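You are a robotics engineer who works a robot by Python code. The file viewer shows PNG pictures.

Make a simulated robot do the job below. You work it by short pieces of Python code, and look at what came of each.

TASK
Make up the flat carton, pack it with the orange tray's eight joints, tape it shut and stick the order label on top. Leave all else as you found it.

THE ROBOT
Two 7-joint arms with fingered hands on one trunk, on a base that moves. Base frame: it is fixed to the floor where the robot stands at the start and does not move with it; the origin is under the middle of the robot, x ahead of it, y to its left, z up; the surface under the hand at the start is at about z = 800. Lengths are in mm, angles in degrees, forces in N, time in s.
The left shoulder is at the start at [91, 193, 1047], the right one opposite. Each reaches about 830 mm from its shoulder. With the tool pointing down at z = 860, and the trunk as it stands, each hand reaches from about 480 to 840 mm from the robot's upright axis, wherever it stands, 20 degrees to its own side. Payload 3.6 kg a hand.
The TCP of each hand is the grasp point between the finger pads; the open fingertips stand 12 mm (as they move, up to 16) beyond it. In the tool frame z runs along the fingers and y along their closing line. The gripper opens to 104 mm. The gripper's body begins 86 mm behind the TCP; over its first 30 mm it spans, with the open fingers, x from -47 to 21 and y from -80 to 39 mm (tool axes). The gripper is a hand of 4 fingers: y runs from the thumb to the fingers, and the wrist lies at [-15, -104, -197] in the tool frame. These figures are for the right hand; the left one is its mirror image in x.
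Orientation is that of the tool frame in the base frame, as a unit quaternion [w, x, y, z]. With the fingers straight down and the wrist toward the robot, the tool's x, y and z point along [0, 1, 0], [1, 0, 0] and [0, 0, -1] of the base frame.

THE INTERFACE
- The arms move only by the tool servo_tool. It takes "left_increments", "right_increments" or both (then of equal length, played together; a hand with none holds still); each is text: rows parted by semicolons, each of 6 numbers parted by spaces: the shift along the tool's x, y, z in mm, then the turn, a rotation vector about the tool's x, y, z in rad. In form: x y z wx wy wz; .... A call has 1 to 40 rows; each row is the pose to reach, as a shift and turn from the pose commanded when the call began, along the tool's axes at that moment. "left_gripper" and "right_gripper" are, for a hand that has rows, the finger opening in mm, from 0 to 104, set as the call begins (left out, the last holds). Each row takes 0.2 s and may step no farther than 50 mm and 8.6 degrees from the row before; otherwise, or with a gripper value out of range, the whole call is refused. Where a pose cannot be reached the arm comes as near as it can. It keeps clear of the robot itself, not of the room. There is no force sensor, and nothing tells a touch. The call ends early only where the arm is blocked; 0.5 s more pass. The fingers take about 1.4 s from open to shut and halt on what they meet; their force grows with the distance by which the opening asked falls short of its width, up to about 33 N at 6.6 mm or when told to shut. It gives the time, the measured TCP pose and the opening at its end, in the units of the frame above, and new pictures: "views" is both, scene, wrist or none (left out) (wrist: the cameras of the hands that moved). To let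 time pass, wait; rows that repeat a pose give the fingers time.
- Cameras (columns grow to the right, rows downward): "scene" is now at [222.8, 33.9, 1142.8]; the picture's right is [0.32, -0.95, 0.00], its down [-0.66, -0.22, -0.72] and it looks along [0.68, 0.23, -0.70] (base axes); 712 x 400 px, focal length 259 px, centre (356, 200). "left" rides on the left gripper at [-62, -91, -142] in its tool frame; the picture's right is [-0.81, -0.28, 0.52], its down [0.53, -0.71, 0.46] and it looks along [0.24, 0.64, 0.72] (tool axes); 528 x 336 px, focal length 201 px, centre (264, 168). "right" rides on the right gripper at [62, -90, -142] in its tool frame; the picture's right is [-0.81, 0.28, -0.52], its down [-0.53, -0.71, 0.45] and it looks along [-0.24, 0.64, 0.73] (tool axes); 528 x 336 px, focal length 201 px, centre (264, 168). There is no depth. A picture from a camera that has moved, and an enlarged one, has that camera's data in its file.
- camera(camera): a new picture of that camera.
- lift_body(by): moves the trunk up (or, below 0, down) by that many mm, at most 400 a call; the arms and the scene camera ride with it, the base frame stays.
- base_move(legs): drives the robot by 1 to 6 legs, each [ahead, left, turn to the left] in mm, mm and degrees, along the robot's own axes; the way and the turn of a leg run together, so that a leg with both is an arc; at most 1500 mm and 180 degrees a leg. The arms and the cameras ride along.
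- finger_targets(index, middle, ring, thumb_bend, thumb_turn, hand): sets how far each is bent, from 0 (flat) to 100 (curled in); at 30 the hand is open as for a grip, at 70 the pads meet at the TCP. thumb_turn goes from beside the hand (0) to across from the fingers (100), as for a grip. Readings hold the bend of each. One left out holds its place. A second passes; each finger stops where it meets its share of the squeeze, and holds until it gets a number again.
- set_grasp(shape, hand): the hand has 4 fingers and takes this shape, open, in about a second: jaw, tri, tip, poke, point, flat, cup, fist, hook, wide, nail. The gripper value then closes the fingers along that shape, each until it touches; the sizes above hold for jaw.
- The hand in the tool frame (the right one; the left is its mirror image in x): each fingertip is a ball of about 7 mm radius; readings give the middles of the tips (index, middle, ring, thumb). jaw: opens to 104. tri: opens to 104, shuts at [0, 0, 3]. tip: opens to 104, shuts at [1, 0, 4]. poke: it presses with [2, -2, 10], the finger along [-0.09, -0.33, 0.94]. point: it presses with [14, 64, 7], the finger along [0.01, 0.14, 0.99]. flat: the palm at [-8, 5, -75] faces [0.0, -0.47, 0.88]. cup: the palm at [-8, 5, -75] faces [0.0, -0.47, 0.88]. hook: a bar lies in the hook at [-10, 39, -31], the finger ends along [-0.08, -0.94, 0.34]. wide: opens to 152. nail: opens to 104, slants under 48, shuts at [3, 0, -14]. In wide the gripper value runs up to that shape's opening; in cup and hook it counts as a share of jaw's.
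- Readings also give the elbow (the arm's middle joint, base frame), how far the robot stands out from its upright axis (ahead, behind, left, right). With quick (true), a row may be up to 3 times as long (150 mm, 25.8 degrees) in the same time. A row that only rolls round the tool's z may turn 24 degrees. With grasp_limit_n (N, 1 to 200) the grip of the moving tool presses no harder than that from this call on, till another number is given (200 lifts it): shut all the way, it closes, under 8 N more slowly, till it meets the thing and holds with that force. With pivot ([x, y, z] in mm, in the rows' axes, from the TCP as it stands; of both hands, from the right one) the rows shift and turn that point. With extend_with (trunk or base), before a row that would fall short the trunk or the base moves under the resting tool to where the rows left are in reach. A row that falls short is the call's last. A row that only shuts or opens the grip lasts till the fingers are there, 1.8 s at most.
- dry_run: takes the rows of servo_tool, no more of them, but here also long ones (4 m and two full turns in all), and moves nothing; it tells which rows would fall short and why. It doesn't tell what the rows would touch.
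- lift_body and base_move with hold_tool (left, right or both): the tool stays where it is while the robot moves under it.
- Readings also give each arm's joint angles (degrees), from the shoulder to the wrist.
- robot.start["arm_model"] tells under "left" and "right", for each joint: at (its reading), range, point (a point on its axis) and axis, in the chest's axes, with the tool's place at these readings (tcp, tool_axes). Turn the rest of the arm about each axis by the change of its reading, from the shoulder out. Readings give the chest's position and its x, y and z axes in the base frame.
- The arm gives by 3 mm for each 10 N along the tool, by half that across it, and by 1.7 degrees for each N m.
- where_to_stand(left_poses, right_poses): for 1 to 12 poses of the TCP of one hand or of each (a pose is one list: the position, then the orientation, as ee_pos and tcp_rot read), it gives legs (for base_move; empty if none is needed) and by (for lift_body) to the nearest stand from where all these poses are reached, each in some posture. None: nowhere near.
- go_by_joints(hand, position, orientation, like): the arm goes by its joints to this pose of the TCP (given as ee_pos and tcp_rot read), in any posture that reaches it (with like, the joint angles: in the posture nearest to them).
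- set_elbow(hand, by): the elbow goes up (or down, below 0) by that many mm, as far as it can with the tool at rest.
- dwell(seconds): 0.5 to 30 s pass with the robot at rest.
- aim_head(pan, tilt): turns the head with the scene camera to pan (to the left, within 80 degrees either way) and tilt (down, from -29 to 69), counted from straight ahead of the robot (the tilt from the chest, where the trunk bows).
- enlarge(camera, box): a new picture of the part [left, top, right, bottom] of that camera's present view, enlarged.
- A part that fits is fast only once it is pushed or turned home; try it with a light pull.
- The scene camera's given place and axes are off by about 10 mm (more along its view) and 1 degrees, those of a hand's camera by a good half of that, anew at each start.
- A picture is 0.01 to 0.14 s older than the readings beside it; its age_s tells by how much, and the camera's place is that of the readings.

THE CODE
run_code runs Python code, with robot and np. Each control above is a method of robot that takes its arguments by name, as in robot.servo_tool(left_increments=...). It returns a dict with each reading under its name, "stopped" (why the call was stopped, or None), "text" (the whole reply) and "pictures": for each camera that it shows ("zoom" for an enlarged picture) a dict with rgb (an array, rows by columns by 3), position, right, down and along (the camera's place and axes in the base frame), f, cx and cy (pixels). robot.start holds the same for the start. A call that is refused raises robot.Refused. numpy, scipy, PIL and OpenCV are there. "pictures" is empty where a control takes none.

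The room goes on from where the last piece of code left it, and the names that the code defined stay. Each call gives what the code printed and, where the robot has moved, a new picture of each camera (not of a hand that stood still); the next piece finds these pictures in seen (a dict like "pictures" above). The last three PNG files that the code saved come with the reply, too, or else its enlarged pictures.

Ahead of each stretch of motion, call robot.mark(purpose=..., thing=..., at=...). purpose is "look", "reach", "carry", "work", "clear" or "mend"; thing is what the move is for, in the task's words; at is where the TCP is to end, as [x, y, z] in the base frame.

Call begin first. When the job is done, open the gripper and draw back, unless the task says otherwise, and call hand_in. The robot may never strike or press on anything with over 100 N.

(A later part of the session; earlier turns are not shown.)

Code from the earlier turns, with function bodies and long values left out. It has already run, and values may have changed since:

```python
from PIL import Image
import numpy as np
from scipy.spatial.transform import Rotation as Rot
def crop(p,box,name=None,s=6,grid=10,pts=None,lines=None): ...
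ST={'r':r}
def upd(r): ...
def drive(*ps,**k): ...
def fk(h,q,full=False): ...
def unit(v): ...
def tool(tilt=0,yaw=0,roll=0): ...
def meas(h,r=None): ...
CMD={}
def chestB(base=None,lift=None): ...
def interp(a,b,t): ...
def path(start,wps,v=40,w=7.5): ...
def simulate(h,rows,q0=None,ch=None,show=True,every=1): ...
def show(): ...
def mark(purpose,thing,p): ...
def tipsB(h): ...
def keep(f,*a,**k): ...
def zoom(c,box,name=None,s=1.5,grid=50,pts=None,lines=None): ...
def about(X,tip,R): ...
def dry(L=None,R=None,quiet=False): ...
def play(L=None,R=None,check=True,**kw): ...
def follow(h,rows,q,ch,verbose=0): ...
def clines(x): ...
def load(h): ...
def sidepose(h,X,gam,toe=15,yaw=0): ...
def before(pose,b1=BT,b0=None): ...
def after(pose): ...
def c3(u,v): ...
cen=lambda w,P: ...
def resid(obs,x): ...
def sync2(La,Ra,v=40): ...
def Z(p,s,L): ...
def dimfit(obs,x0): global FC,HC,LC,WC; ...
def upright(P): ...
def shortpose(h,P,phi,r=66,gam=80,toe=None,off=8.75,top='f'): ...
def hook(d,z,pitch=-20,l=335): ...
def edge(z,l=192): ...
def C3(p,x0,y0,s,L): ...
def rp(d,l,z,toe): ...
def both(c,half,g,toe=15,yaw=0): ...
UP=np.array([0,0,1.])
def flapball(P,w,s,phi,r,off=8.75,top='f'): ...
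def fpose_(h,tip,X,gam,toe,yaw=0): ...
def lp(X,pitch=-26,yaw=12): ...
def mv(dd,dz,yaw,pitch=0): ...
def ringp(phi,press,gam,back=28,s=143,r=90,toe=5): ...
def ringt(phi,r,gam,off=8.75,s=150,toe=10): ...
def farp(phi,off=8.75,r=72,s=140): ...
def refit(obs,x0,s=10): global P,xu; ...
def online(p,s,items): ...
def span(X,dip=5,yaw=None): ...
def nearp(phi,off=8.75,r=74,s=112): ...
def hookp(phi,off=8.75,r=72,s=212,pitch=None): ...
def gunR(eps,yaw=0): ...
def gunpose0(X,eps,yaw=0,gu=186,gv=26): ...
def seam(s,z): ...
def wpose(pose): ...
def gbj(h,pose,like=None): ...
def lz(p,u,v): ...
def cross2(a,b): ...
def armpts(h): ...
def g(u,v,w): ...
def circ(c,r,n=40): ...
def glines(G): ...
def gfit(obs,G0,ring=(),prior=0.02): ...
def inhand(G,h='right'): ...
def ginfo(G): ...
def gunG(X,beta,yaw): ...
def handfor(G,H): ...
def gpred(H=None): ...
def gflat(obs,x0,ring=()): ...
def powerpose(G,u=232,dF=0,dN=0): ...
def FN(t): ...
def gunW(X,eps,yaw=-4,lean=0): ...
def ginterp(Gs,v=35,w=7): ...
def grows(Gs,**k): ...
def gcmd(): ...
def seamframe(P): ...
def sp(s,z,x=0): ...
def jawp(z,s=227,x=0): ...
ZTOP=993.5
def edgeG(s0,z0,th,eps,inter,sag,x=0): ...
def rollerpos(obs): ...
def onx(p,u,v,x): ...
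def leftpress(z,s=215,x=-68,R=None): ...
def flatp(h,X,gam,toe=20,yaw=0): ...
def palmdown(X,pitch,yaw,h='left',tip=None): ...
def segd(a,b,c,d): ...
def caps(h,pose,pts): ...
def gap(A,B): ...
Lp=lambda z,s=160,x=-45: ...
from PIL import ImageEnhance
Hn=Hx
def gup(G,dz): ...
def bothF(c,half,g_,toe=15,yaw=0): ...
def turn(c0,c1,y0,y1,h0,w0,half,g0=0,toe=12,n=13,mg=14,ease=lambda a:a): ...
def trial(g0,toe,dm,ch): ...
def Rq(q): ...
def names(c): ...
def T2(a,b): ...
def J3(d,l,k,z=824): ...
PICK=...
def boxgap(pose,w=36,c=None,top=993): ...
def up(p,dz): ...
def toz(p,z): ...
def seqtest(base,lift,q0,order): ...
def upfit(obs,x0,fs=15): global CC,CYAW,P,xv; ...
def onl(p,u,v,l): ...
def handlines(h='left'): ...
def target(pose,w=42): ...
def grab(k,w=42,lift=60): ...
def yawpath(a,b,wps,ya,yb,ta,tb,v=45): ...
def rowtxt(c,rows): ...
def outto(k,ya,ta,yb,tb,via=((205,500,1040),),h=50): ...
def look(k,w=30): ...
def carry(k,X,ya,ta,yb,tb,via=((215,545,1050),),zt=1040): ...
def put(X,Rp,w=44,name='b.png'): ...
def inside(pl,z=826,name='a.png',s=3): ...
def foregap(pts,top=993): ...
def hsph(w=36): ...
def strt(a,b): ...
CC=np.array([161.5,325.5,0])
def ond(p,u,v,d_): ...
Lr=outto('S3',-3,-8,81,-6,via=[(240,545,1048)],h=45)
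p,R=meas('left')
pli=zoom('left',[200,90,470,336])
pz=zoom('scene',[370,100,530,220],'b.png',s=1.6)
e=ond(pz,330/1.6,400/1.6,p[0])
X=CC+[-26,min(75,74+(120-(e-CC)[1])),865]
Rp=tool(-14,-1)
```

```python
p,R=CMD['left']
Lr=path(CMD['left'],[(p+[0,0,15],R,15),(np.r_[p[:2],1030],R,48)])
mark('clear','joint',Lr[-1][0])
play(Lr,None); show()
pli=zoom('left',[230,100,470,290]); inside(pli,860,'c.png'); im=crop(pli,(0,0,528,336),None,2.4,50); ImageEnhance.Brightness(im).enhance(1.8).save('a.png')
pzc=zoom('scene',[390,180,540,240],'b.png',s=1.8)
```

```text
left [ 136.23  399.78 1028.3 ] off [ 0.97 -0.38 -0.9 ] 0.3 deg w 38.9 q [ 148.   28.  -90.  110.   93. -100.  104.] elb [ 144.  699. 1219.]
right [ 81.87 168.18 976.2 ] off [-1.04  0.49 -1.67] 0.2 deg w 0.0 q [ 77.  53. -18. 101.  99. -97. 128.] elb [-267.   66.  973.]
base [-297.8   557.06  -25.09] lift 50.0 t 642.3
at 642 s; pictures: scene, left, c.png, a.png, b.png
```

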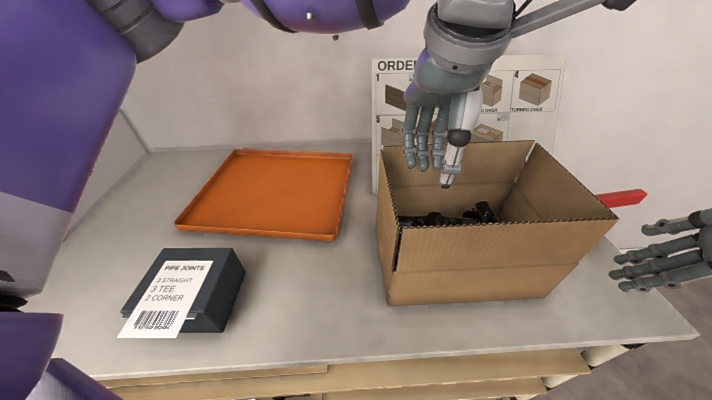

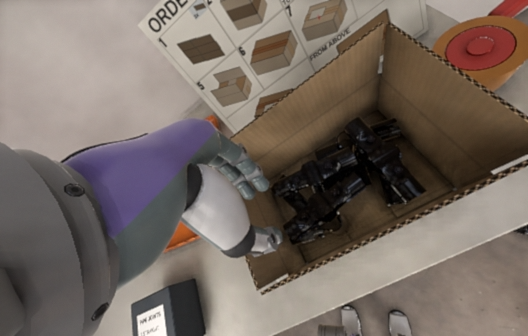

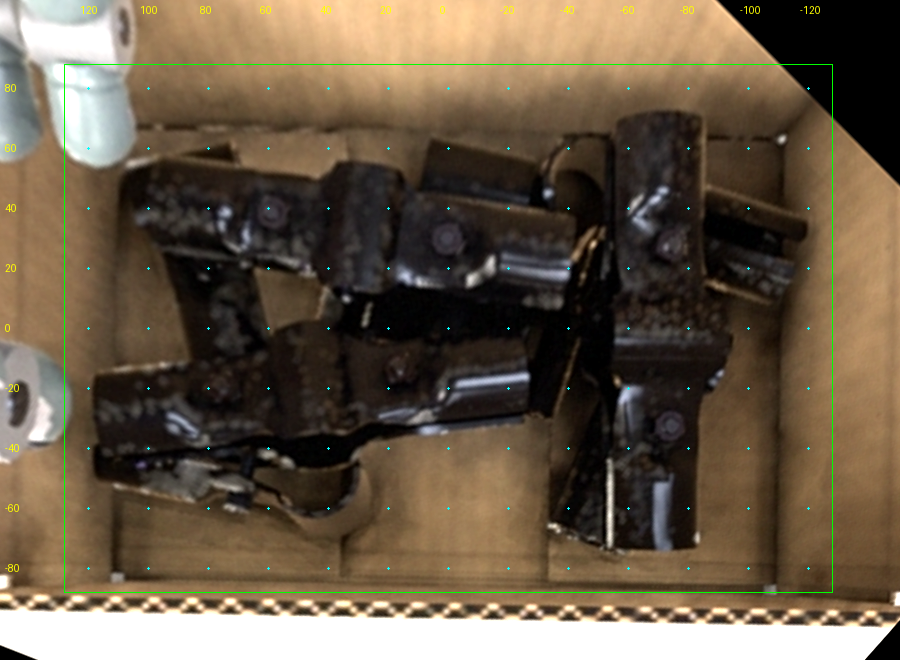

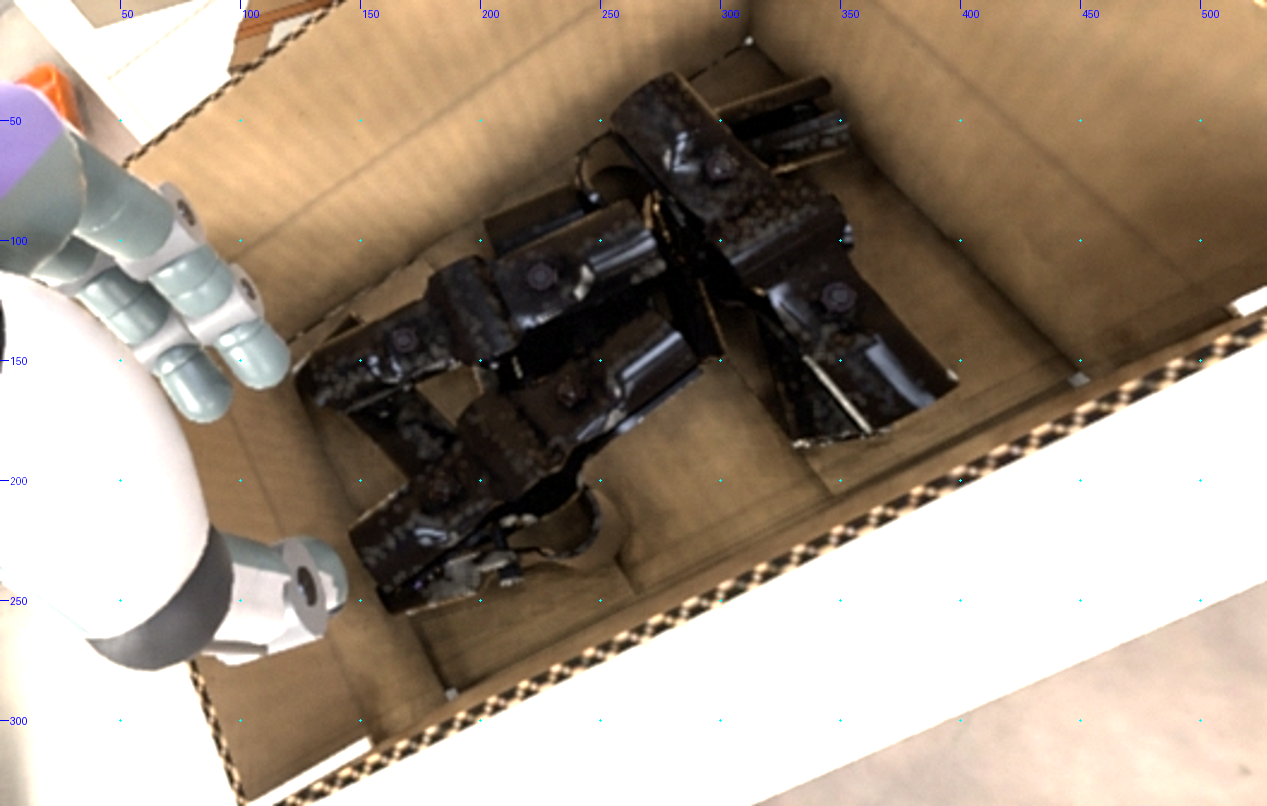

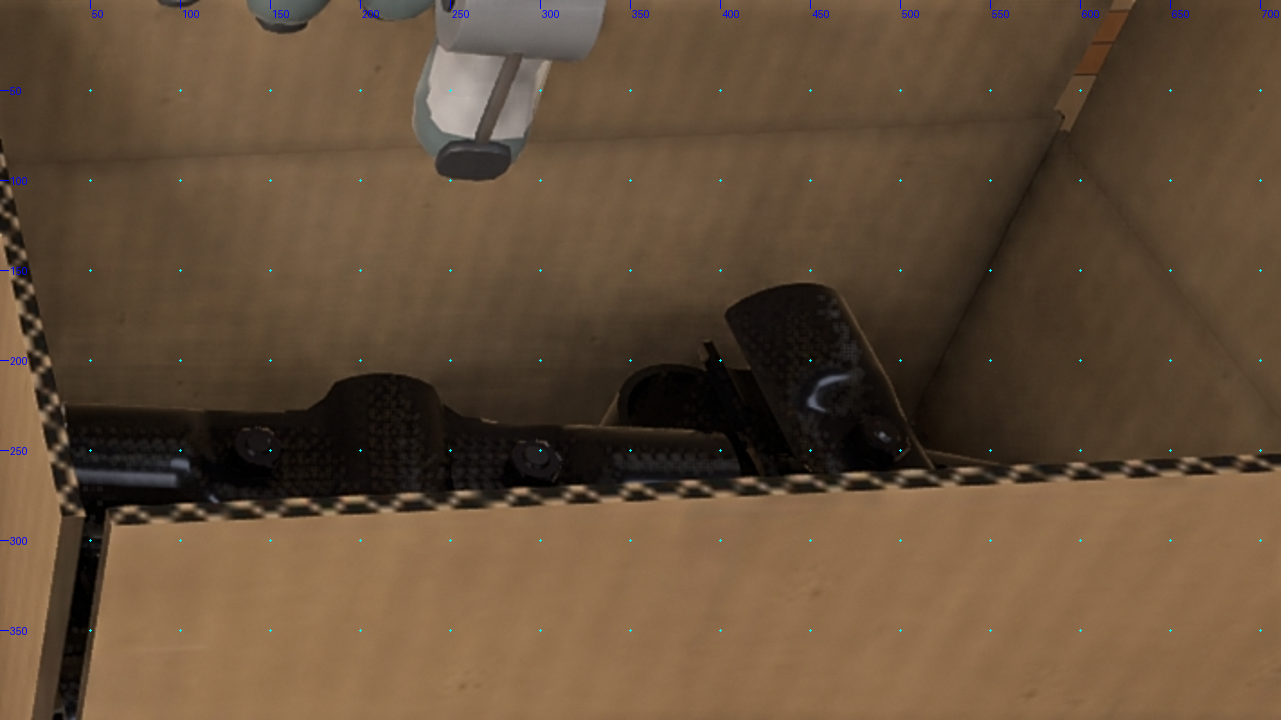

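```python
HnB=Hn; ZB=ZTOP
S0=np.array([161.,195,0]); St=np.array([0.007,1,0]); St=unit(St); Sn=np.cross(St,UP); SY=-0.4; SE=262.5; ZTOP=906
Gp=gunG([274,169,828],0,-85); Hp=powerpose(Gp,239,-4); H0=(Hp[1].T@(Gp[0]-Hp[0]),Hp[1].T@Gp[1]); print(H0[0],np.degrees(Rot.from_matrix(H0[1]).as_rotvec()))
Hn=(np.array([225.07,43.43,-31.3]),Rot.from_rotvec(np.radians([32.9,-3.7,2.3])).as_matrix())
def tapeGs():
    return [gunW(sp(-40,880),150,SY),gunW(sp(-12,864),150,SY),gunW(sp(-12,900),150,SY),gunW(sp(-6,914),120,SY),gunW(sp(10,918),86,SY),gunW(sp(160,918),86,SY),gunW(sp(245,918),80,SY),gunW(sp(262,918),48,SY),gunW(sp(272,908),16,SY),gunW(sp(274,890),8,SY),gunW(sp(274,852),8,SY),gunW(sp(276,852),48,SY)]
Gs=tapeGs()
for G in Gs: h=handfor(G,Hn); print(G[0].round(0),h[0].round(0),(h[0]+h[1]@[-15,-104,-197]).round(0))
def sh(h,base,lift): 
    ch=chestB(base,lift); return fk(h,np.zeros(7),True)[2][1]@ch[1].T+ch[0]
rows=[handfor(Gp,Hn),up(handfor(Gp,Hn),90)]; rows=path(rows[0],[rows[1],handfor(Gs[0],Hn)])+grows(Gs)
for base,lift in [([-345,470,0],-60),([-330,470,0],0),([-320,470,5],30),([-320,450,0],50),([-335,480,0],-30)]:
    o=follow('right',rows,np.array([51,37,0,51,105,-32,-79.]),chestB(base,lift)); Q=np.array([x[0] for x in o]); e=np.array([x[1] for x in o])
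    print(base,lift,sh('right',base,lift).round(0),'err %.0f at %d/%d'%(e.max(),e.argmax(),len(e)),'min',Q.min(0).round(0),'max',Q.max(0).round(0),'elb z min %.0f'%min(x[3][3][2] for x in o), 'end elb',o[-7][3][3].round(0))
```

```text
[228.    38.61 -39.05] [28.11  0.    0.  ]
[161. 155. 880.] [220. -42. 986.] [ 112. -165.  834.]
[161. 183. 864.] [221. -14. 970.] [ 112. -137.  818.]
[161. 183. 900.] [ 221.  -14. 1006.] [ 112. -137.  854.]
[161. 189. 914.] [ 221.   71. 1104.] [ 112. -111. 1034.]
[161. 205. 918.] [ 222.  213. 1141.] [ 113.   24. 1186.]
[162. 355. 918.] [ 223.  363. 1141.] [ 114.  174. 1186.]
[163. 440. 918.] [ 224.  472. 1139.] [ 115.  288. 1203.]
[163. 457. 918.] [ 225.  601. 1088.] [ 116.  479. 1241.]
[163. 467. 908.] [225. 679. 976.] [ 118.  657. 1170.]
[163. 469. 890.] [226. 688. 928.] [ 118.  693. 1123.]
[163. 469. 852.] [226. 688. 890.] [ 118.  693. 1085.]
[163. 471. 852.] [ 225.  615. 1022.] [ 116.  493. 1175.]
[-345, 470, 0] -60 [-243.  277.  988.] err 5 at 48/57 min [  49.  -20.  -90.   37.   81. -101. -130.] max [150.  70.  48. 104. 130. -36. -30.] elb z min 778 end elb [  30.  412. 1062.]
[-330, 470, 0] 0 [-237.  277. 1047.] err 2 at 48/57 min [  42.  -20.  -90.   17.   76. -112. -142.] max [138.  66.  49. 112. 132. -35. -37.] elb z min 821 end elb [  45.  412. 1078.]
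[-320, 470, 5] 30 [-217.  286. 1078.] err 23 at 15/57 min [  26.  -13.  -90.   21.   71. -109. -148.] max [129.  66.  55. 119. 161. -34. -45.] elb z min 844 end elb [  72.  408. 1084.]
[-320, 450, 0] 50 [-238.  257. 1098.] err 36 at 50/57 min [  36.  -20.  -90.   22.   58. -108. -151.] max [130.  61.  47. 116. 161. -32. -40.] elb z min 853 end elb [  44.  391. 1063.]
[-335, 480, 0] -30 [-237.  287. 1017.] err 0 at 15/57 min [  46.  -19.  -87.   22.   78. -109. -137.] max [141.  68.  49. 109. 130. -37. -36.] elb z min 804 end elb [  46.  414. 1061.]
at 642 s; pictures: none, as the robot has not moved
```

```python
BA=[-342,402,0]
mark('reach','flaps',CC+[33,67,975])
keep(drive,BA); show()
upd(robot.aim_head(pan=-8,tilt=42)); print(tipsB('right').round(0),tipsB('left').round(0))
pc=zoom('scene',[210,110,510,330],'a.png',s=2,lines=clines(xv))
```

```text
legs [[-9.5, -162.2, 25.09]] -> base [-345.43  409.5    -0.08]
  cmd of left changed by [-0.76 -1.61 -0.22] 0.1 deg
left [ 119.5   448.92 1028.2 ] off [0.76 1.61 0.22] 0.1 deg w 38.9 q [ 148.   28.  -90.  110.   93. -100.  104.] elb [   1.  719. 1212.]
right [168.17 214.55 976.8 ] off [-0.71 -0.71 -1.05] 0.0 deg w 0.0 q [ 77.  53. -18. 101.  99. -97. 128.] elb [-105.  -30.  974.]
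base [-345.43  409.5    -0.08] lift 49.0 t 644.4
[[186. 168. 890.]
 [165. 172. 877.]
 [140. 170. 885.]
 [209. 152. 936.]] [[ 143.  451. 1018.]
 [ 137.  468. 1018.]
 [ 132.  483. 1021.]
 [  94.  435. 1032.]]
at 646 s; pictures: scene, right, left, a.png
```

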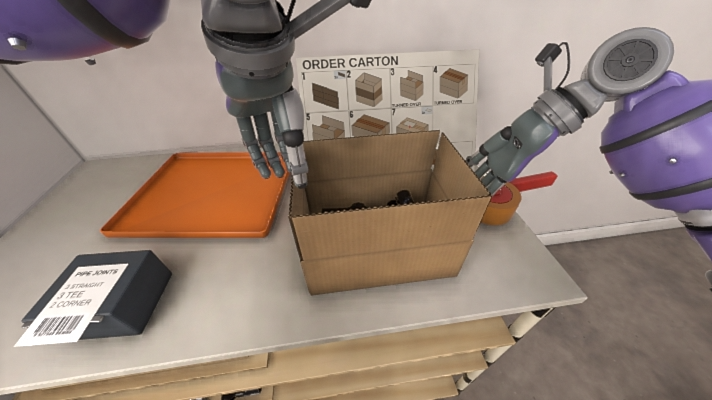

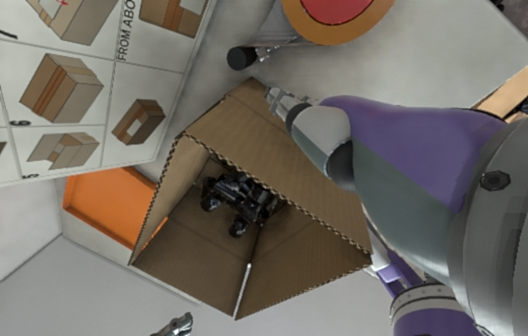

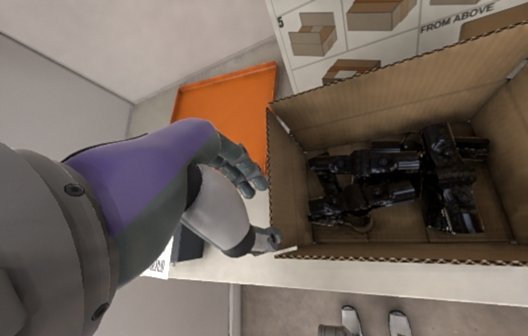

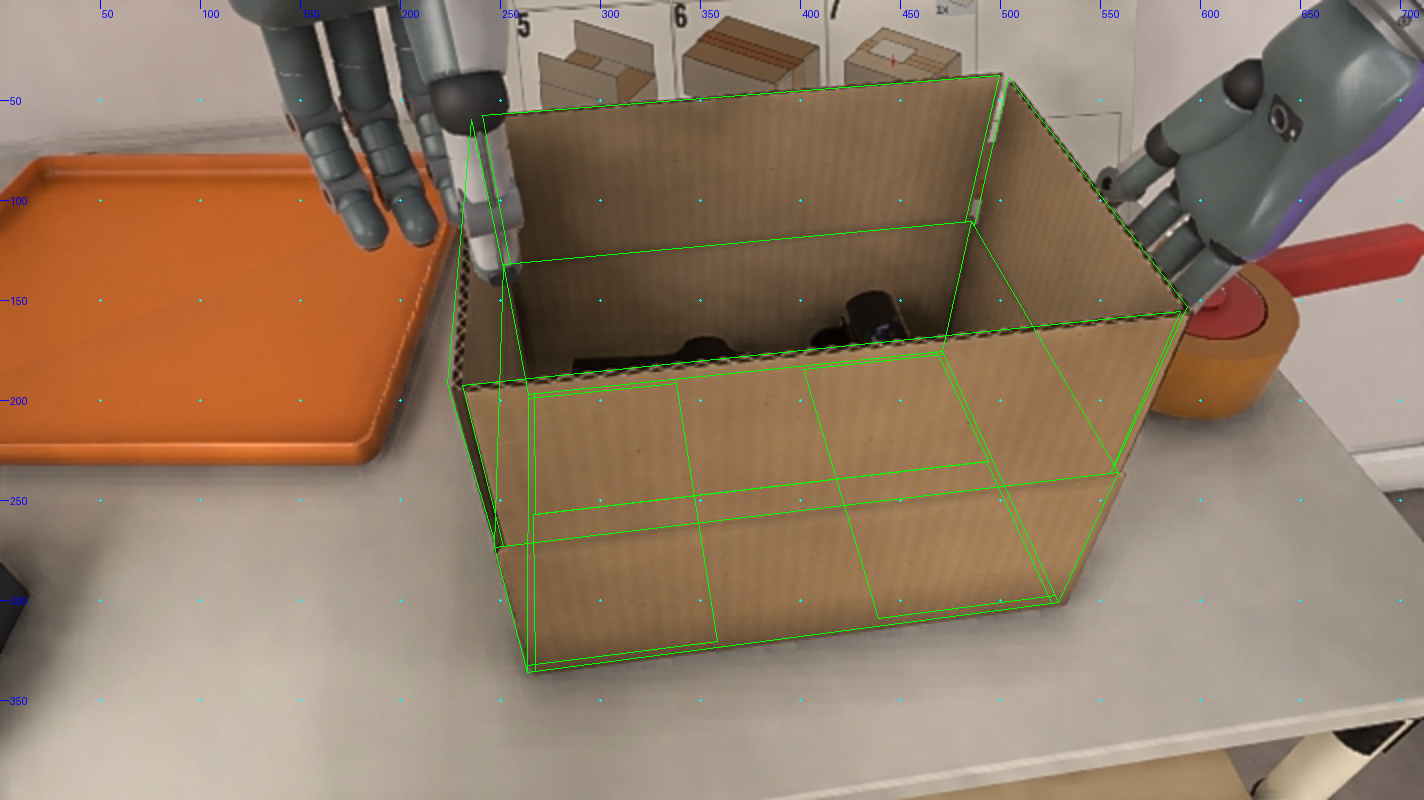

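```python
upd(robot.set_grasp(shape='wide',hand='left')); print(ST['r']['left_fingertips'],ST['r']['left_grip_width'],ST['r']['right_fingertips'])
CC=np.array([161.5,325,0]); ZC=902.
RF=np.array(ST['r']['right_fingertips']); LW=np.array(ST['r']['left_fingertips'])
def rflap(phi,r=64,off=8.75,d=0):
    a=np.radians(phi); return fpose_('right',RF[1],CC+[d,-130+r*np.sin(a)-off*np.cos(a),ZC+r*np.cos(a)+off*np.sin(a)],80,np.interp(phi,[0,60,105],[15,15,8]),0)
def nflap(phi,r=68,off=8.75,l=-58):
    a=np.radians(phi); return palmdown(CC+[-90+r*np.sin(a)-off*np.cos(a),l,ZC+2+r*np.cos(a)+off*np.sin(a)],np.interp(phi,[0,90],[30,40]),12,'right',RF[1])
def lspan(l,z,tilt=0,d=33): return about(CC+[d,l,z],LW[3],tool(tilt,-90))
R1=path(CMD['right'],[rflap(0,68,26),rflap(0,68,10)+(16,)])+[rflap(a,np.interp(a,[0,100],[68,62])) for a in (12,28,45,62,78,92,101)]
R2=[rflap(a,64,14) for a in (85,62)]+[rflap(40,74,30)]
R2+=path(R2[-1],[(palmdown(CC+[-65,-185,985],45,12,'right',RF[1])[0]*0+interp(R2[-1],nflap(0,68,40,-150),0.45)[0]+[0,-45,0],interp(R2[-1],nflap(0,68,40,-150),0.45)[1]),nflap(0,70,45,-135),nflap(0,68,22)],35)
def rsph(pose):
    p,R=pose; S=[(RF[i],7.5) for i in range(4)]+[(RF[i]-45*np.array([0,.88,.47]),9) for i in range(3)]+[(np.array([x_,10,-78.]),16) for x_ in (-30,0,15)]+[(np.array([28,0,-85.]),16),(np.array([-10,-35,-115.]),32),(np.array([-15,-70,-152.]),33),(np.array([64,-97,-149.]),20)]
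    return [(p+R@v,r_) for v,r_ in S]
def panel(X,o,u,v,lu,lv):
    d_=X-o; a=np.clip(d_@u,0,lu); b=np.clip(d_@v,0,lv); return np.linalg.norm(d_-a*u-b*v)-1.75
NEAR=(CC+[-90,-130,801],np.array([0,1.,0]),UP,260,193); FAR=(CC+[90,-130,801],np.array([0,1.,0]),UP,260,193)
print(len(R1),len(R2)); print([round(min(panel(X,*NEAR)-r_ for X,r_ in rsph(q))) for q in R1+R2]); print([round(min(panel(X,*FAR)-r_ for X,r_ in rsph(q))) for q in R1+R2])
print([(q[0]+q[1]@RF[1]-CC).round(0) for q in R2])
R3=[nflap(0,68,10)]+[nflap(a) for a in (10,24,38,52,66,79,88)]
o=simulate('right',R1+R2+R3,every=4)
L1=path(CMD['left'],[(lspan(160,1010,5)[0],tool(0,-70)),lspan(152,974,5)+(25,)])
L2=[lspan(138,973,5),lspan(120,972,5),lspan(100,968,5),lspan(84,962,4),lspan(83,945,2),lspan(83,928,1),lspan(83,916,0),lspan(83,910,0)]
o=simulate('left',L1+L2,every=4); print([((q[0]+q[1]@LW[3]-CC).round(0),(q[0]+q[1]@LW[1]-CC).round(0)) for q in L1])
```

```text
[[-6.4, 81.1, -14.4], [10.4, 82.3, -11.5], [27.1, 81.6, -14.8], [0.8, -82.9, -14.0]] 151.3 [[12.4, 96.6, -24.0], [-9.9, 106.5, -18.9], [-33.6, 97.2, -24.4], [40.1, 57.1, -47.8]]
11 24
[61, 60, 62, 56, 52, 50, 47, 47, 44, 37, 34, 43, 47, 55, 49, 47, 49, 54, 62, 70, 74, 72, 62, 50, 36, 24, 21, 16, 8, 16, 23, 36, 28, 20, 13]
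[53, 55, 66, 60, 55, 51, 46, 42, 41, 41, 41, 41, 43, 59, 63, 66, 71, 78, 86, 96, 105, 115, 120, 125, 133, 142, 151, 160, 171, 184, 199, 216, 208, 200, 193]
[array([  0., -67., 922.]), array([  0., -80., 944.]), array([   0., -105.,  978.]), array([  -1., -123.,  973.]), array([  -2., -140.,  969.]), array([  -3., -155.,  966.]), array([  -5., -169.,  965.]), array([  -7., -182.,  964.]), array([ -10., -194.,  965.]), array([ -14., -204.,  966.]), array([ -19., -213.,  967.]), array([ -25., -210.,  969.]), array([ -32., -205.,  971.]), array([ -41., -199.,  973.]), array([ -50., -192.,  975.]), array([ -61., -184.,  977.]), array([ -74., -175.,  978.]), array([ -87., -166.,  978.]), array([-102., -156.,  978.]), array([-118., -146.,  977.]), array([-135., -135.,  974.]), array([-127., -109.,  973.]), array([-120.,  -84.,  973.]), array([-112.,  -58.,  972.])]
0 [ 164.  214. 1008.] err 0 0 q [  81.   53.  -18.  101.  101. -100.  129.] elb [-98. -28. 983.] wr [ 124.   47. 1152.]
4 [ 154.  243. 1069.] err 0 0 q [  91.   50.  -19.  104.  103. -103.  135.] elb [ -69.  -16. 1006.] wr [ 113.   74. 1211.]
8 [ 154.  302. 1021.] err 0 0 q [ 88.  45. -25. 111.  94. -98. 141.] elb [-58.   4. 982.] wr [ 113.  141. 1171.]
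12 [ 154.  288. 1044.] err 0 0 q [ 89.  46. -23. 109.  98. -99. 140.] elb [-60.  -1. 989.] wr [ 114.  120. 1186.]
16 [ 119.  229. 1049.] err 0 0 q [  88.   55.  -18.  114.   98. -104.  122.] elb [ -94.  -36. 1009.] wr [  69.   88. 1215.]
20 [  72.  185. 1010.] err 0 0 q [ 68.  70.  -3. 130.  92. -96.  98.] elb [-175.  -77. 1020.] wr [  -6.   82. 1192.]
24 [ 25. 177. 972.] err 22 6 q [ 39.  66.  24. 141.  83. -93.  73.] elb [-223.  -76.  983.] wr [ -55.   80. 1160.]
28 [-23. 180. 935.] err 65 18 q [ 19.  42.  46. 141.  83. -90.  24.] elb [-294.   -9.  877.] wr [ -98.   18. 1088.]
32 [-51. 208. 906.] err 88 20 q [-11.   8.  49. 141. 100. -59. -47.] elb [-462.  150.  862.] wr [-210.   25.  929.]
36 [-11. 259. 906.] err 104 21 q [ -6.  26.  26. 141.  76. -41. -26.] elb [-414.   69.  862.] wr [-131.   77.  922.]
40 [ 45. 259. 873.] err 73 12 q [ 16.  12.  14. 141.  43. -64. -12.] elb [-321.  143.  794.] wr [-71. 138. 940.]
42 [ 54. 259. 848.] err 61 9 q [ 13.  -1.  13. 141.  37. -62. -24.] elb [-340.  214.  790.] wr [-84. 164. 916.]
0 [ 125.  444. 1026.] err 0 0 q [147.  29. -89. 110.  90. -97.  97.] elb [   1.  725. 1210.] wr [  65.  444. 1242.]
4 [ 148.  430. 1018.] err 0 0 q [142.  33. -87. 110.  85. -83.  68.] elb [   1.  744. 1185.] wr [  82.  470. 1229.]
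8 [ 171.  415. 1011.] err 0 0 q [136.  34. -83. 105.  88. -71.  33.] elb [   5.  753. 1156.] wr [ 119.  493. 1214.]
12 [ 194.  401. 1003.] err 0 0 q [129.  31. -78.  93. 101. -67.  -8.] elb [  18.  738. 1127.] wr [ 172.  505. 1201.]
16 [194. 379. 966.] err 0 0 q [120.  27. -75.  84. 110. -68. -35.] elb [  29.  718. 1088.] wr [ 209.  500. 1154.]
20 [194. 325. 934.] err 0 0 q [120.  18. -79.  79. 105. -65. -32.] elb [  44.  670. 1083.] wr [ 209.  436. 1127.]
23 [194. 325. 896.] err 0 0 q [118.  18. -82.  79. 103. -64. -33.] elb [  44.  666. 1068.] wr [ 209.  430. 1093.]
[(array([-111.,   97., 1059.]), array([  39.,  153., 1018.])), (array([-108.,  104., 1056.]), array([  49.,  139., 1018.])), (array([-104.,  110., 1052.]), array([  57.,  125., 1017.])), (array([ -98.,  117., 1049.]), array([  64.,  111., 1017.])), (array([ -91.,  123., 1045.]), array([  69.,   97., 1017.])), (array([ -83.,  130., 1042.]), array([  74.,   83., 1016.])), (array([ -74.,  135., 1038.]), array([  77.,   70., 1016.])), (array([ -63.,  141., 1034.]), array([  78.,   57., 1016.])), (array([ -51.,  145., 1031.]), array([  79.,   44., 1016.])), (array([ -39.,  149., 1027.]), array([  78.,   32., 1016.])), (array([ -25.,  152., 1024.]), array([  76.,   21., 1016.])), (array([ -10.,  154., 1020.]), array([  74.,   11., 1015.])), (array([   5.,  154., 1017.]), array([  70.,    2., 1015.])), (array([  14.,  155., 1003.]), array([  61.,   -4., 1005.])), (array([ 23., 154., 988.]), array([ 52.,  -9., 996.])), (array([ 33., 152., 974.]), array([ 43., -13., 986.]))]
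at 647 s; pictures: scene, left
```

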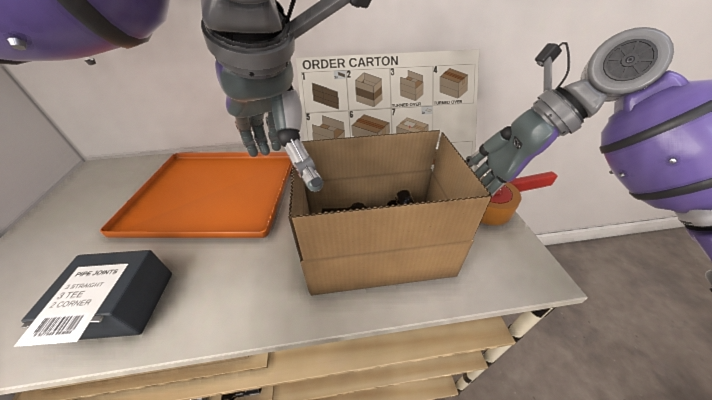

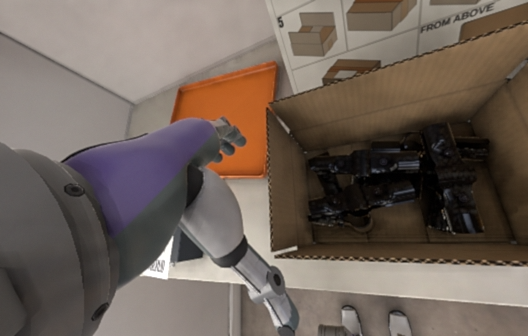

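```python
def nflap(phi,r=None,off=8.75,l=-52,gam=None):
    a=np.radians(phi); r=np.interp(phi,[0,50,90],[66,68,74]) if r is None else r
    R=sidepose('right',[0,0,0],np.interp(phi,[0,90],[74,80]) if gam is None else gam,24,0)[1]
    u=np.array([np.sin(a),0,np.cos(a)]); n=np.array([-np.cos(a),0,np.sin(a)]); T3=(RF[:3]-RF[0])@R.T
    X=CC+[-90,l,ZC+2]+r*u+(off-(T3@n).min())*n
    return X-R@RF[0],R
R2=[rflap(a,64,14) for a in (85,62)]+[rflap(40,74,30)]
q1=nflap(0,68,24); Rm=interp(R2[-1],q1,0.5)[1]
R2+=path(R2[-1],[about(CC+[-35,-160,985],RF[0],Rm),about(CC+[-108,-152,978],RF[0],Rm),about(CC+[-122,-110,975],RF[0],q1[1]),q1],38)
R3=[nflap(0,off=10)]+[nflap(a) for a in (10,24,38,52,66,79,88)]
print([round(min(panel(X,*NEAR)-r_ for X,r_ in rsph(q))) for q in R2+R3[:1]])
o=simulate('right',R1+R2+R3,every=3)
L1=path(CMD['left'],[(lspan(162,1012,5)[0],tool(0,-72)),lspan(156,974,5)+(25,)])
def lsph(pose,w=152):
    p,R=pose; a=w/2+7; zt=np.interp(w,[104,152],[3,-14]); S=[]
    for x_ in (-6,11,28): S+=[((x_,a,zt),7.5),((x_,(a+26)/2+6,-40),10),((x_,27,-72),14)]
    S+=[((0,15,-95),22),((25,15,-95),22),((0,-a,zt),7.5),((0,-(a+55)/2,-45),13),((0,-55,-100),24),((15,-62,-141),33),((15,-80,-165),33),((15,-104,-197),48),((-64,-97,-149),20)]
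    return [(p+R@np.array(v,float),r_) for v,r_ in S]
def sgap(A,B): return round(min(np.linalg.norm(a-b)-r-s for a,r in A for b,s in B))
print([sgap(lsph(L2[-1]),rsph(q)) for q in R3]); print([sgap(lsph(L1[-1]),rsph(q)) for q in R1+R2[:4]])
print(dry(L1+L2,R1+R2+R3,True))
```

```text
[43, 47, 55, 37, 22, 23, 13, 19, 16, 23, 19, 15, 1]
0 [ 164.  214. 1008.] err 0 0 q [  81.   53.  -18.  101.  101. -100.  129.] elb [-98. -28. 983.] wr [ 124.   47. 1152.]
3 [ 154.  228. 1070.] err 0 0 q [  91.   51.  -18.  102.  104. -104.  133.] elb [ -75.  -22. 1007.] wr [ 114.   59. 1211.]
6 [ 154.  278. 1054.] err 0 0 q [  90.   47.  -22.  107.  100. -100.  139.] elb [-61.  -4. 995.] wr [ 114.  109. 1196.]
9 [ 155.  309. 1004.] err 0 0 q [ 87.  44. -27. 112.  92. -98. 142.] elb [-58.   7. 978.] wr [ 112.  154. 1160.]
12 [ 154.  288. 1044.] err 0 0 q [ 89.  46. -23. 109.  98. -99. 140.] elb [-60.  -1. 989.] wr [ 114.  120. 1186.]
15 [ 114.  223. 1074.] err 0 0 q [  82.   57.  -10.  111.  110. -100.  134.] elb [-111.  -43.  999.] wr [  71.   47. 1205.]
18 [  21.  211. 1065.] err 0 0 q [ 51.  65.  20. 128. 120. -95. 135.] elb [-200.  -73.  987.] wr [ -23.   32. 1191.]
21 [   5.  275. 1061.] err 0 0 q [ 52.  62.  14. 139. 116. -84. 142.] elb [-190.  -65.  972.] wr [ -42.   86. 1171.]
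24 [  37.  304. 1059.] err 0 0 q [ 68.  62.  -6. 135. 111. -80. 145.] elb [-153.  -59.  988.] wr [  -8.  115. 1169.]
27 [  87.  304. 1043.] err 0 0 q [ 75.  56. -16. 125. 107. -83. 141.] elb [-121.  -40.  977.] wr [  47.  115. 1155.]
30 [ 116.  304. 1020.] err 0 0 q [ 76.  53. -20. 118. 104. -84. 137.] elb [-110.  -28.  967.] wr [  80.  115. 1133.]
[104, 92, 77, 63, 51, 41, 32, 27]
[145, 138, 135, 119, 103, 86, 71, 64, 57, 56, 58, 54, 64, 84, 104]
True
at 647 s; pictures: scene
```

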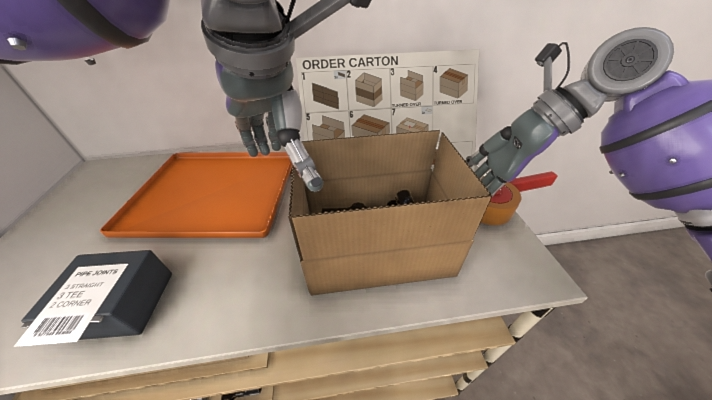

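```python
mark('work','flaps',R1[-1][0])
play(L1,[CMD['right']]*(len(L1)-len(R1))*0+R1); show(); print(load('right'))
pc=zoom('scene',[230,90,530,310],'a.png',s=2)
```

```text
left [195.98 396.21 968.1 ] off [ 2.28 -0.99  0.82] 0.3 deg w 152.0 q [119.  30. -72.  86. 109. -70. -36.] elb [  25.  729. 1080.]
right [153.69 308.5  992.4 ] off [-1.22 -2.37 -0.75] 0.9 deg w 0.0 q [ 91.  49. -35. 113.  93. -92. 142.] elb [-63.  -8. 996.]
base [-345.52  409.15   -0.06] lift 49.0 t 650.4
[-0.48 -0.15 -0.07]
at 650 s; pictures: scene, right, left, a.png
```

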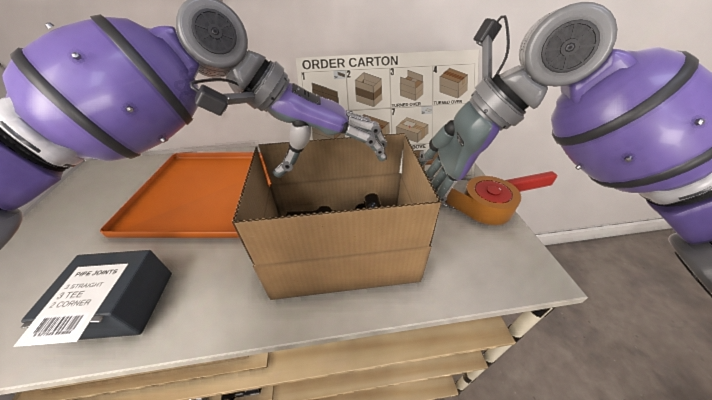

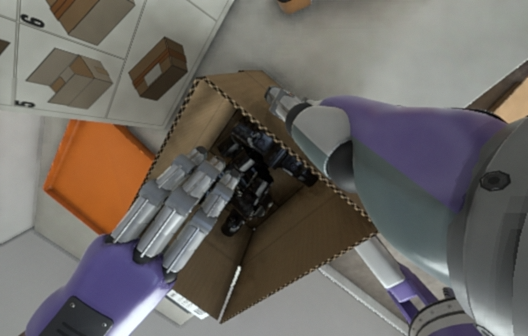

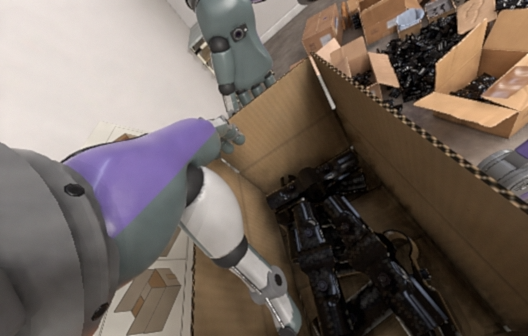

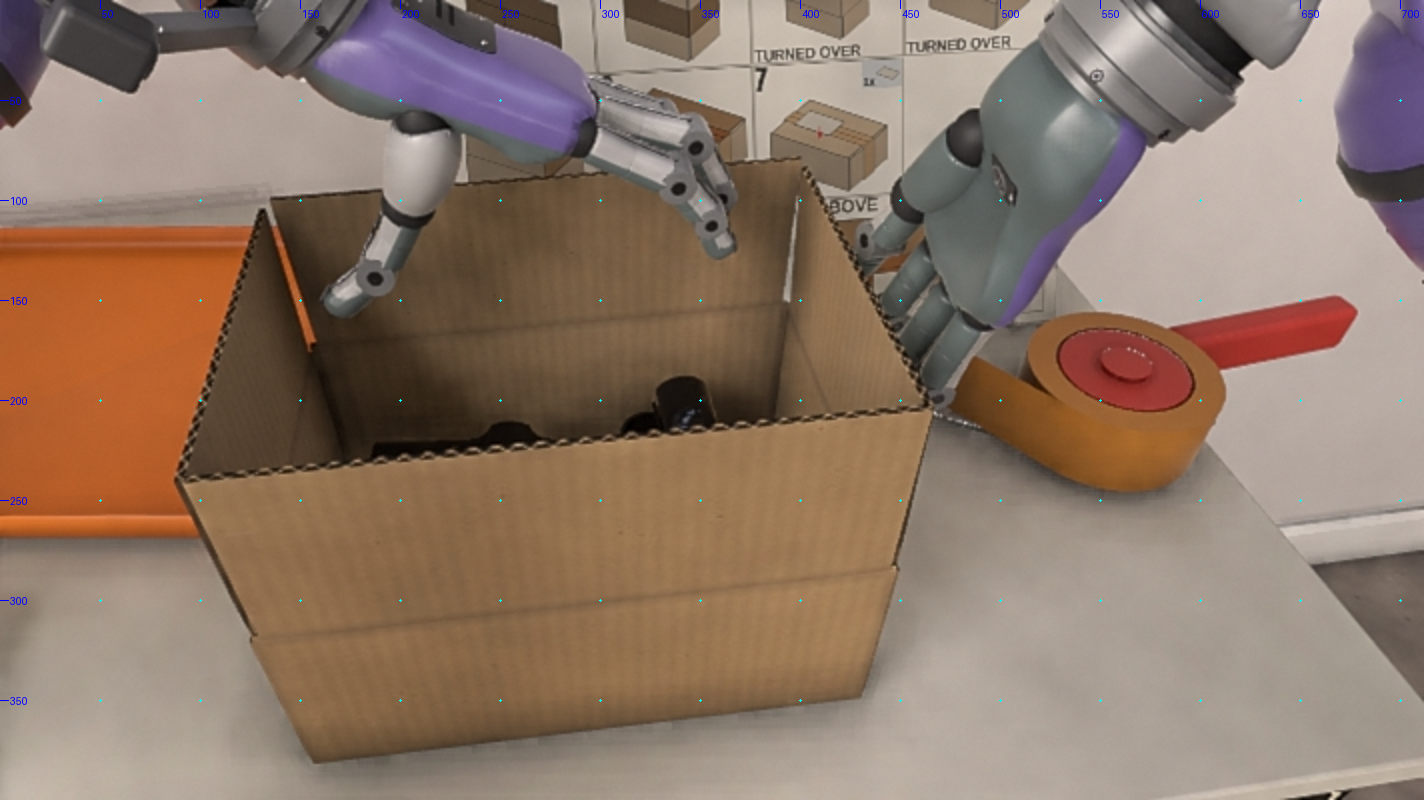

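```python
obs=Z(pc,2,[('Af',252,638),('Df',895,568),('Cf',788,303),('Bf',315,345),('Ar',315,762),('Dr',861,696),('ADfA',184,482),('ADfD',924,408),('BAfA',178,476),('BAfB',263,210),('CBfB',272,200),('CBfC',800,158),('DCfC',806,168),('DCfD',930,403)])
x0=xv.copy(); x0[1]+=65; upfit(obs,x0); CC=CC*[1,1,0]
z1=zoom('scene',[420,180,460,215],None); z2=zoom('scene',[390,122,425,150],None); z3=zoom('left',[280,40,350,115],None); z4=zoom('right',[175,60,235,115],None); z5=zoom('right',[340,205,400,260],None); z6=zoom('scene',[218,200,260,240],None)
W=Image.new('RGB',(1500,800))
for i,z in enumerate([z1,z2,z6,z3,z4,z5]):
    im=Image.fromarray(z['rgb'].astype(np.uint8)); w,h=im.size; im=im.crop((w//2-int(h*.625),0,w//2+int(h*.625),h)).resize((500,400)); W.paste(im,((i%3)*500,(i//3)*400))
W.save('a.png')
```

```text
pos [ 74.9  522.93 903.87] rot [ 1.04 89.97 -1.28] theta 89.7 front [ 1.  2. -0.  0.] rear [90. 90. 90. 90.] res mm 3.2
[]
{'Af': array([ 75., 523., 904.]), 'Bf': array([255., 517., 904.]), 'Cf': array([248., 258., 905.]), 'Df': array([ 68., 263., 905.])} [161.5 390.2 904.3] -1.5
at 650 s; pictures: a.png
```

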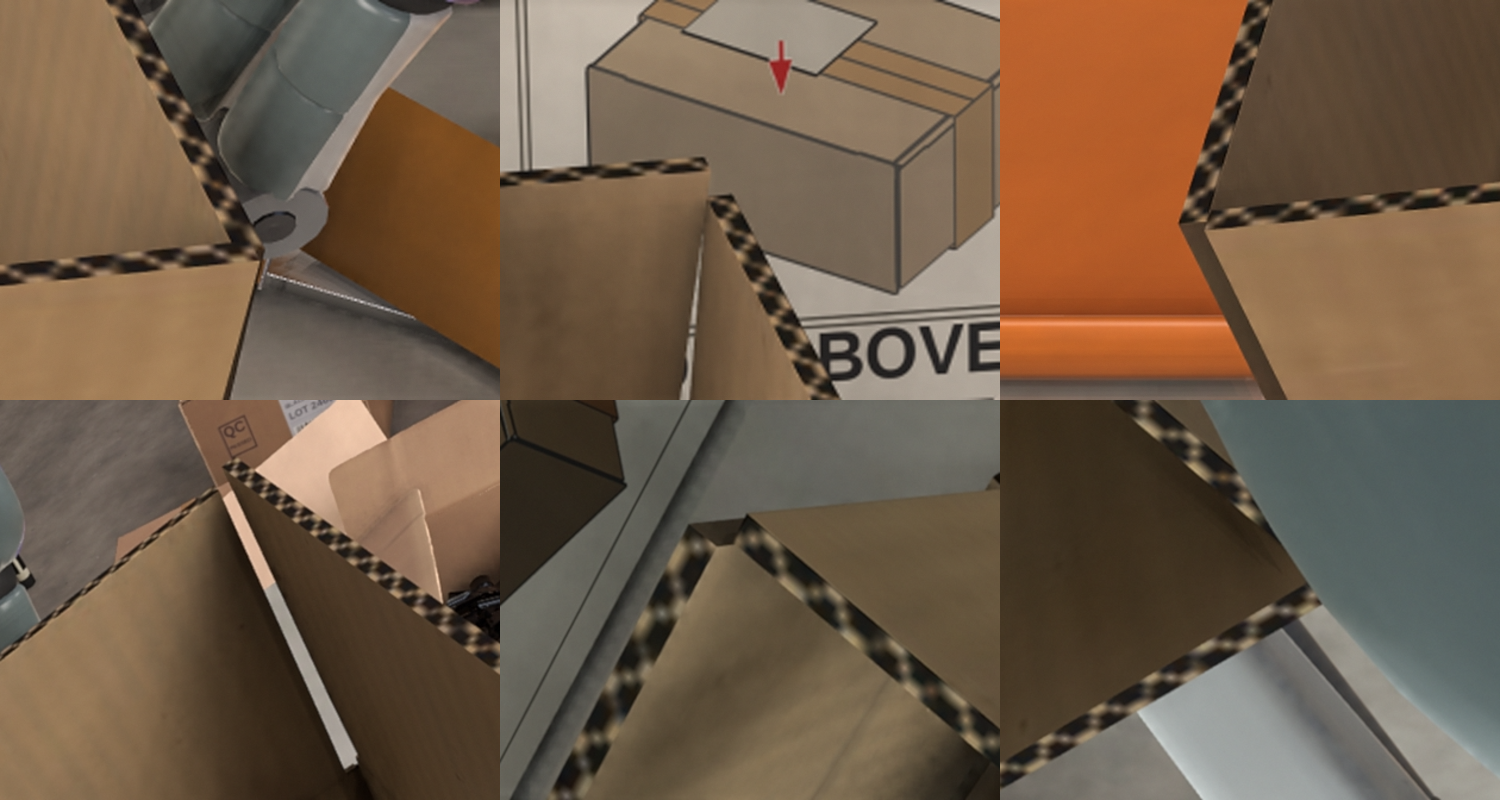

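```python
C1_=CC.copy(); CT=np.array([161.5,326,0])
p,R=CMD['left']
La=path(CMD['left'],[(np.r_[C1_[0]-70,p[1:]],R,40),(np.r_[C1_[0]-98,p[1:]],R,14),(np.r_[C1_[0]-60,p[1:]],R,30)])
Rt_=tool(-24,-90)
def fing(d,l,z): return about([d,l,z],LW[1],Rt_)
Lb=path(La[-1],[fing(C1_[0]-10,C1_[1]-105,935),fing(C1_[0],C1_[1]-112,889)+(25,),fing(CT[0],CT[1]-128+7-2,889)+(18,)])
Lc=path(Lb[-1],[fing(CT[0],CT[1]-108,905)+(25,)])
CC=CT.copy()
def rflap(phi,r=64,off=8.75,d=-44):
    a=np.radians(phi); return fpose_('right',RF[1],CC+[d,-130+r*np.sin(a)-off*np.cos(a),ZC+r*np.cos(a)+off*np.sin(a)],88,np.interp(phi,[0,60,105],[15,15,12]),0)
pr_,Rr_=CMD['right']
Ra=path(CMD['right'],[(pr_+[-5,-40,10],Rr_,25),rflap(0,68,34)],30)
def walls(c): return [(c+[-90,-130,801],np.array([0,1.,0]),UP,260,193),(c+[90,-130,801],np.array([0,1.,0]),UP,260,193),(c+[-90,-130,801],np.array([1.,0,0]),UP,180,193),(c+[-90,130,801],np.array([1.,0,0]),UP,180,193)]
for q in La+Lb[:-4]: print([round(min(panel(X,*w)-r_ for X,r_ in lsph(q))) for w in walls(C1_)],end=' ')
print(); o=simulate('left',La+Lb+Lc,every=4); print(sgap(lsph(Lb[-1]),rsph(Ra[-1])))
mark('mend','carton',Lb[-1][0])
play(La+Lb+Lc,Ra); show()
pc=zoom('scene',[230,90,530,310],'a.png',s=2)
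```

```text
[72, 55, 46, 30] [39, 88, 46, 30] [5, 122, 46, 30] [-9, 135, 46, 30] [-6, 149, 46, 31] [-4, 130, 46, 30] [15, 112, 46, 30] [23, 101, 36, 39] [32, 90, 27, 50] [42, 81, 20, 63] [51, 69, 14, 76] [53, 60, 11, 79] [56, 52, 7, 83] [56, 52, -8, 98] 
0 [160. 397. 967.] err 0 0 q [119.  33. -73.  95. 108. -68. -30.] elb [  14.  748. 1081.] wr [ 175.  518. 1155.]
4 [ 64. 397. 967.] err 0 0 q [119.  42. -73. 119. 104. -63. -14.] elb [  -9.  786. 1085.] wr [  79.  519. 1155.]
8 [121. 381. 963.] err 0 0 q [126.  27. -79. 100. 103. -75. -17.] elb [  29.  714. 1115.] wr [ 136.  452. 1174.]
12 [151. 358. 912.] err 0 0 q [127.  12. -88.  84.  98. -81. -18.] elb [  49.  637. 1116.] wr [ 166.  373. 1135.]
16 [151. 298. 912.] err 0 0 q [127.   1. -88.  73.  98. -81. -18.] elb [  50.  578. 1117.] wr [ 166.  313. 1135.]
18 [151. 298. 928.] err 0 0 q [129.   1. -87.  73.  99. -82. -18.] elb [  49.  577. 1126.] wr [ 166.  313. 1151.]
44
left [151.69 298.11 928.4 ] off [0.59 0.24 0.43] 0.1 deg w 152.0 q [129.   1. -88.  73.  99. -82. -18.] elb [  51.  579. 1128.]
right [ 123.03  203.82 1070.1 ] off [-0.89 -0.73  0.37] 0.4 deg w 0.0 q [  93.   61.  -26.  102.  116. -102.  134.] elb [-107.  -54. 1041.]
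base [-345.52  409.15   -0.07] lift 49.0 t 654.7
at 655 s; pictures: scene, right, left, a.png
```

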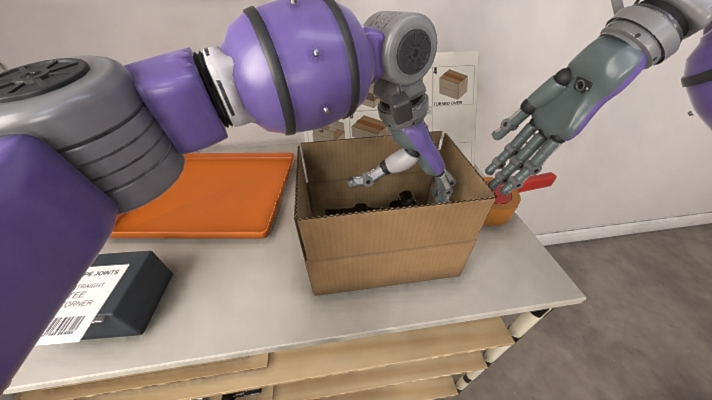

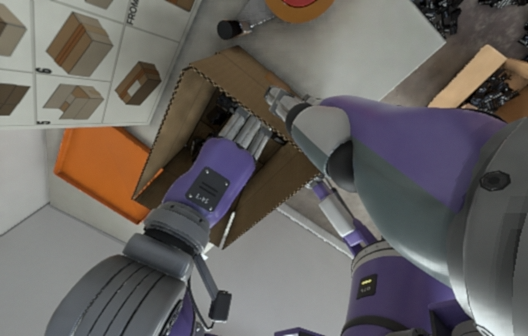

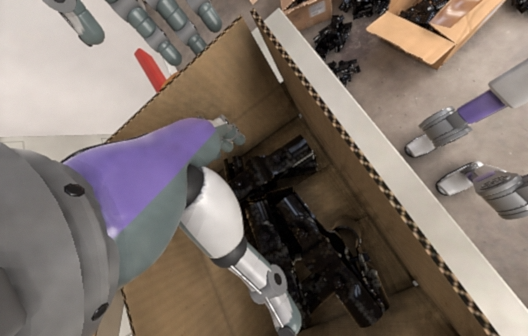

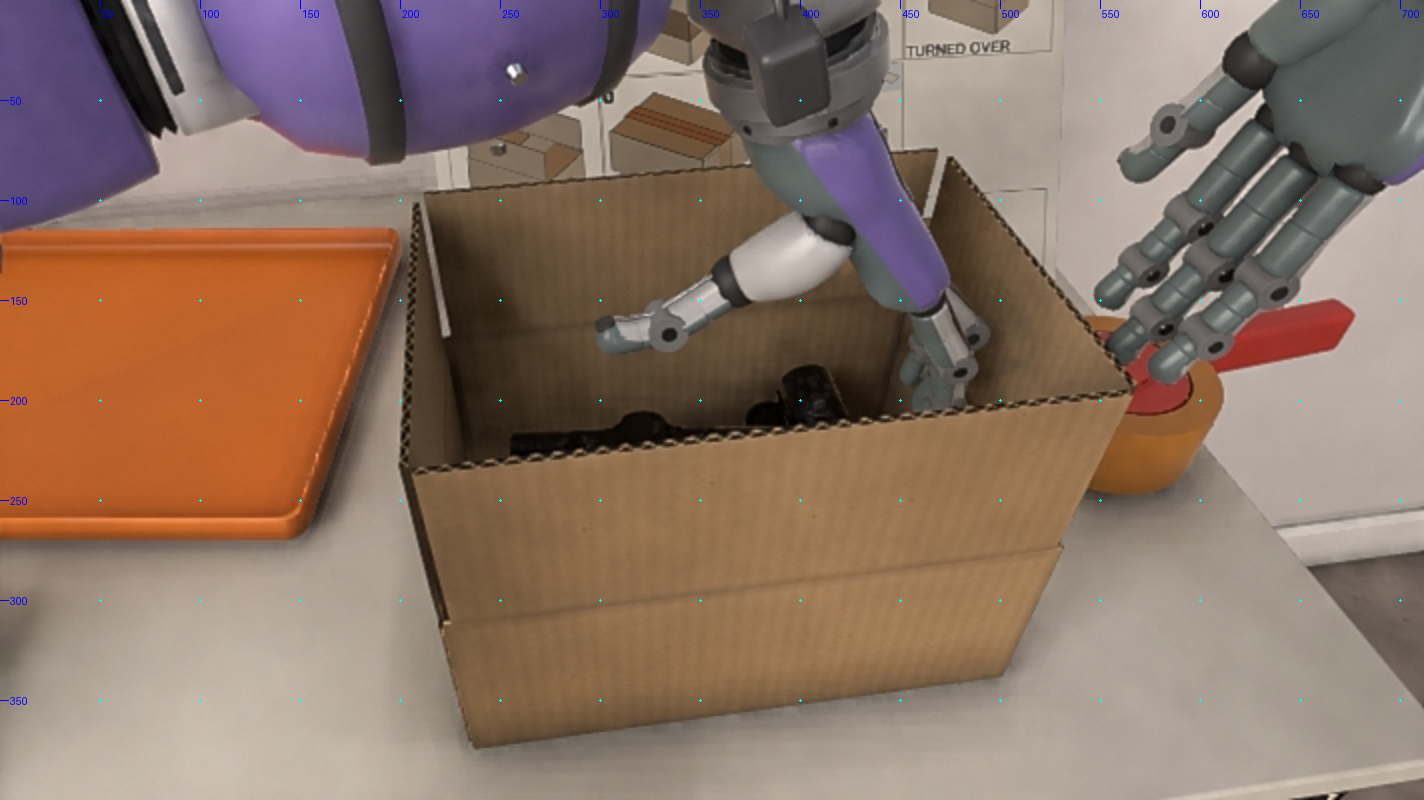

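```python
import inspect
show()
print(xv, CC, CYAW, ZC)
pc=zoom('scene',[230,90,530,310],'pc.png',s=2) if False else None
```

```text
left [151.69 298.11 928.4 ] off [0.59 0.24 0.43] 0.1 deg w 152.0 q [129.   1. -88.  73.  99. -82. -18.] elb [  51.  579. 1128.]
right [ 123.03  203.82 1070.1 ] off [-0.89 -0.73  0.37] 0.4 deg w 0.0 q [  93.   61.  -26.  102.  116. -102.  134.] elb [-107.  -54. 1041.]
base [-345.52  409.15   -0.07] lift 49.0 t 654.7
[ 74.9  522.93 903.87   1.04  89.97  -1.28  89.73   0.99   1.66  -0.21   0.44  90.    90.    90.    90.  ] [161.5 326.    0. ] -1.4793421473614519 902.0
at 655 s; pictures: none, as the robot has not moved
```

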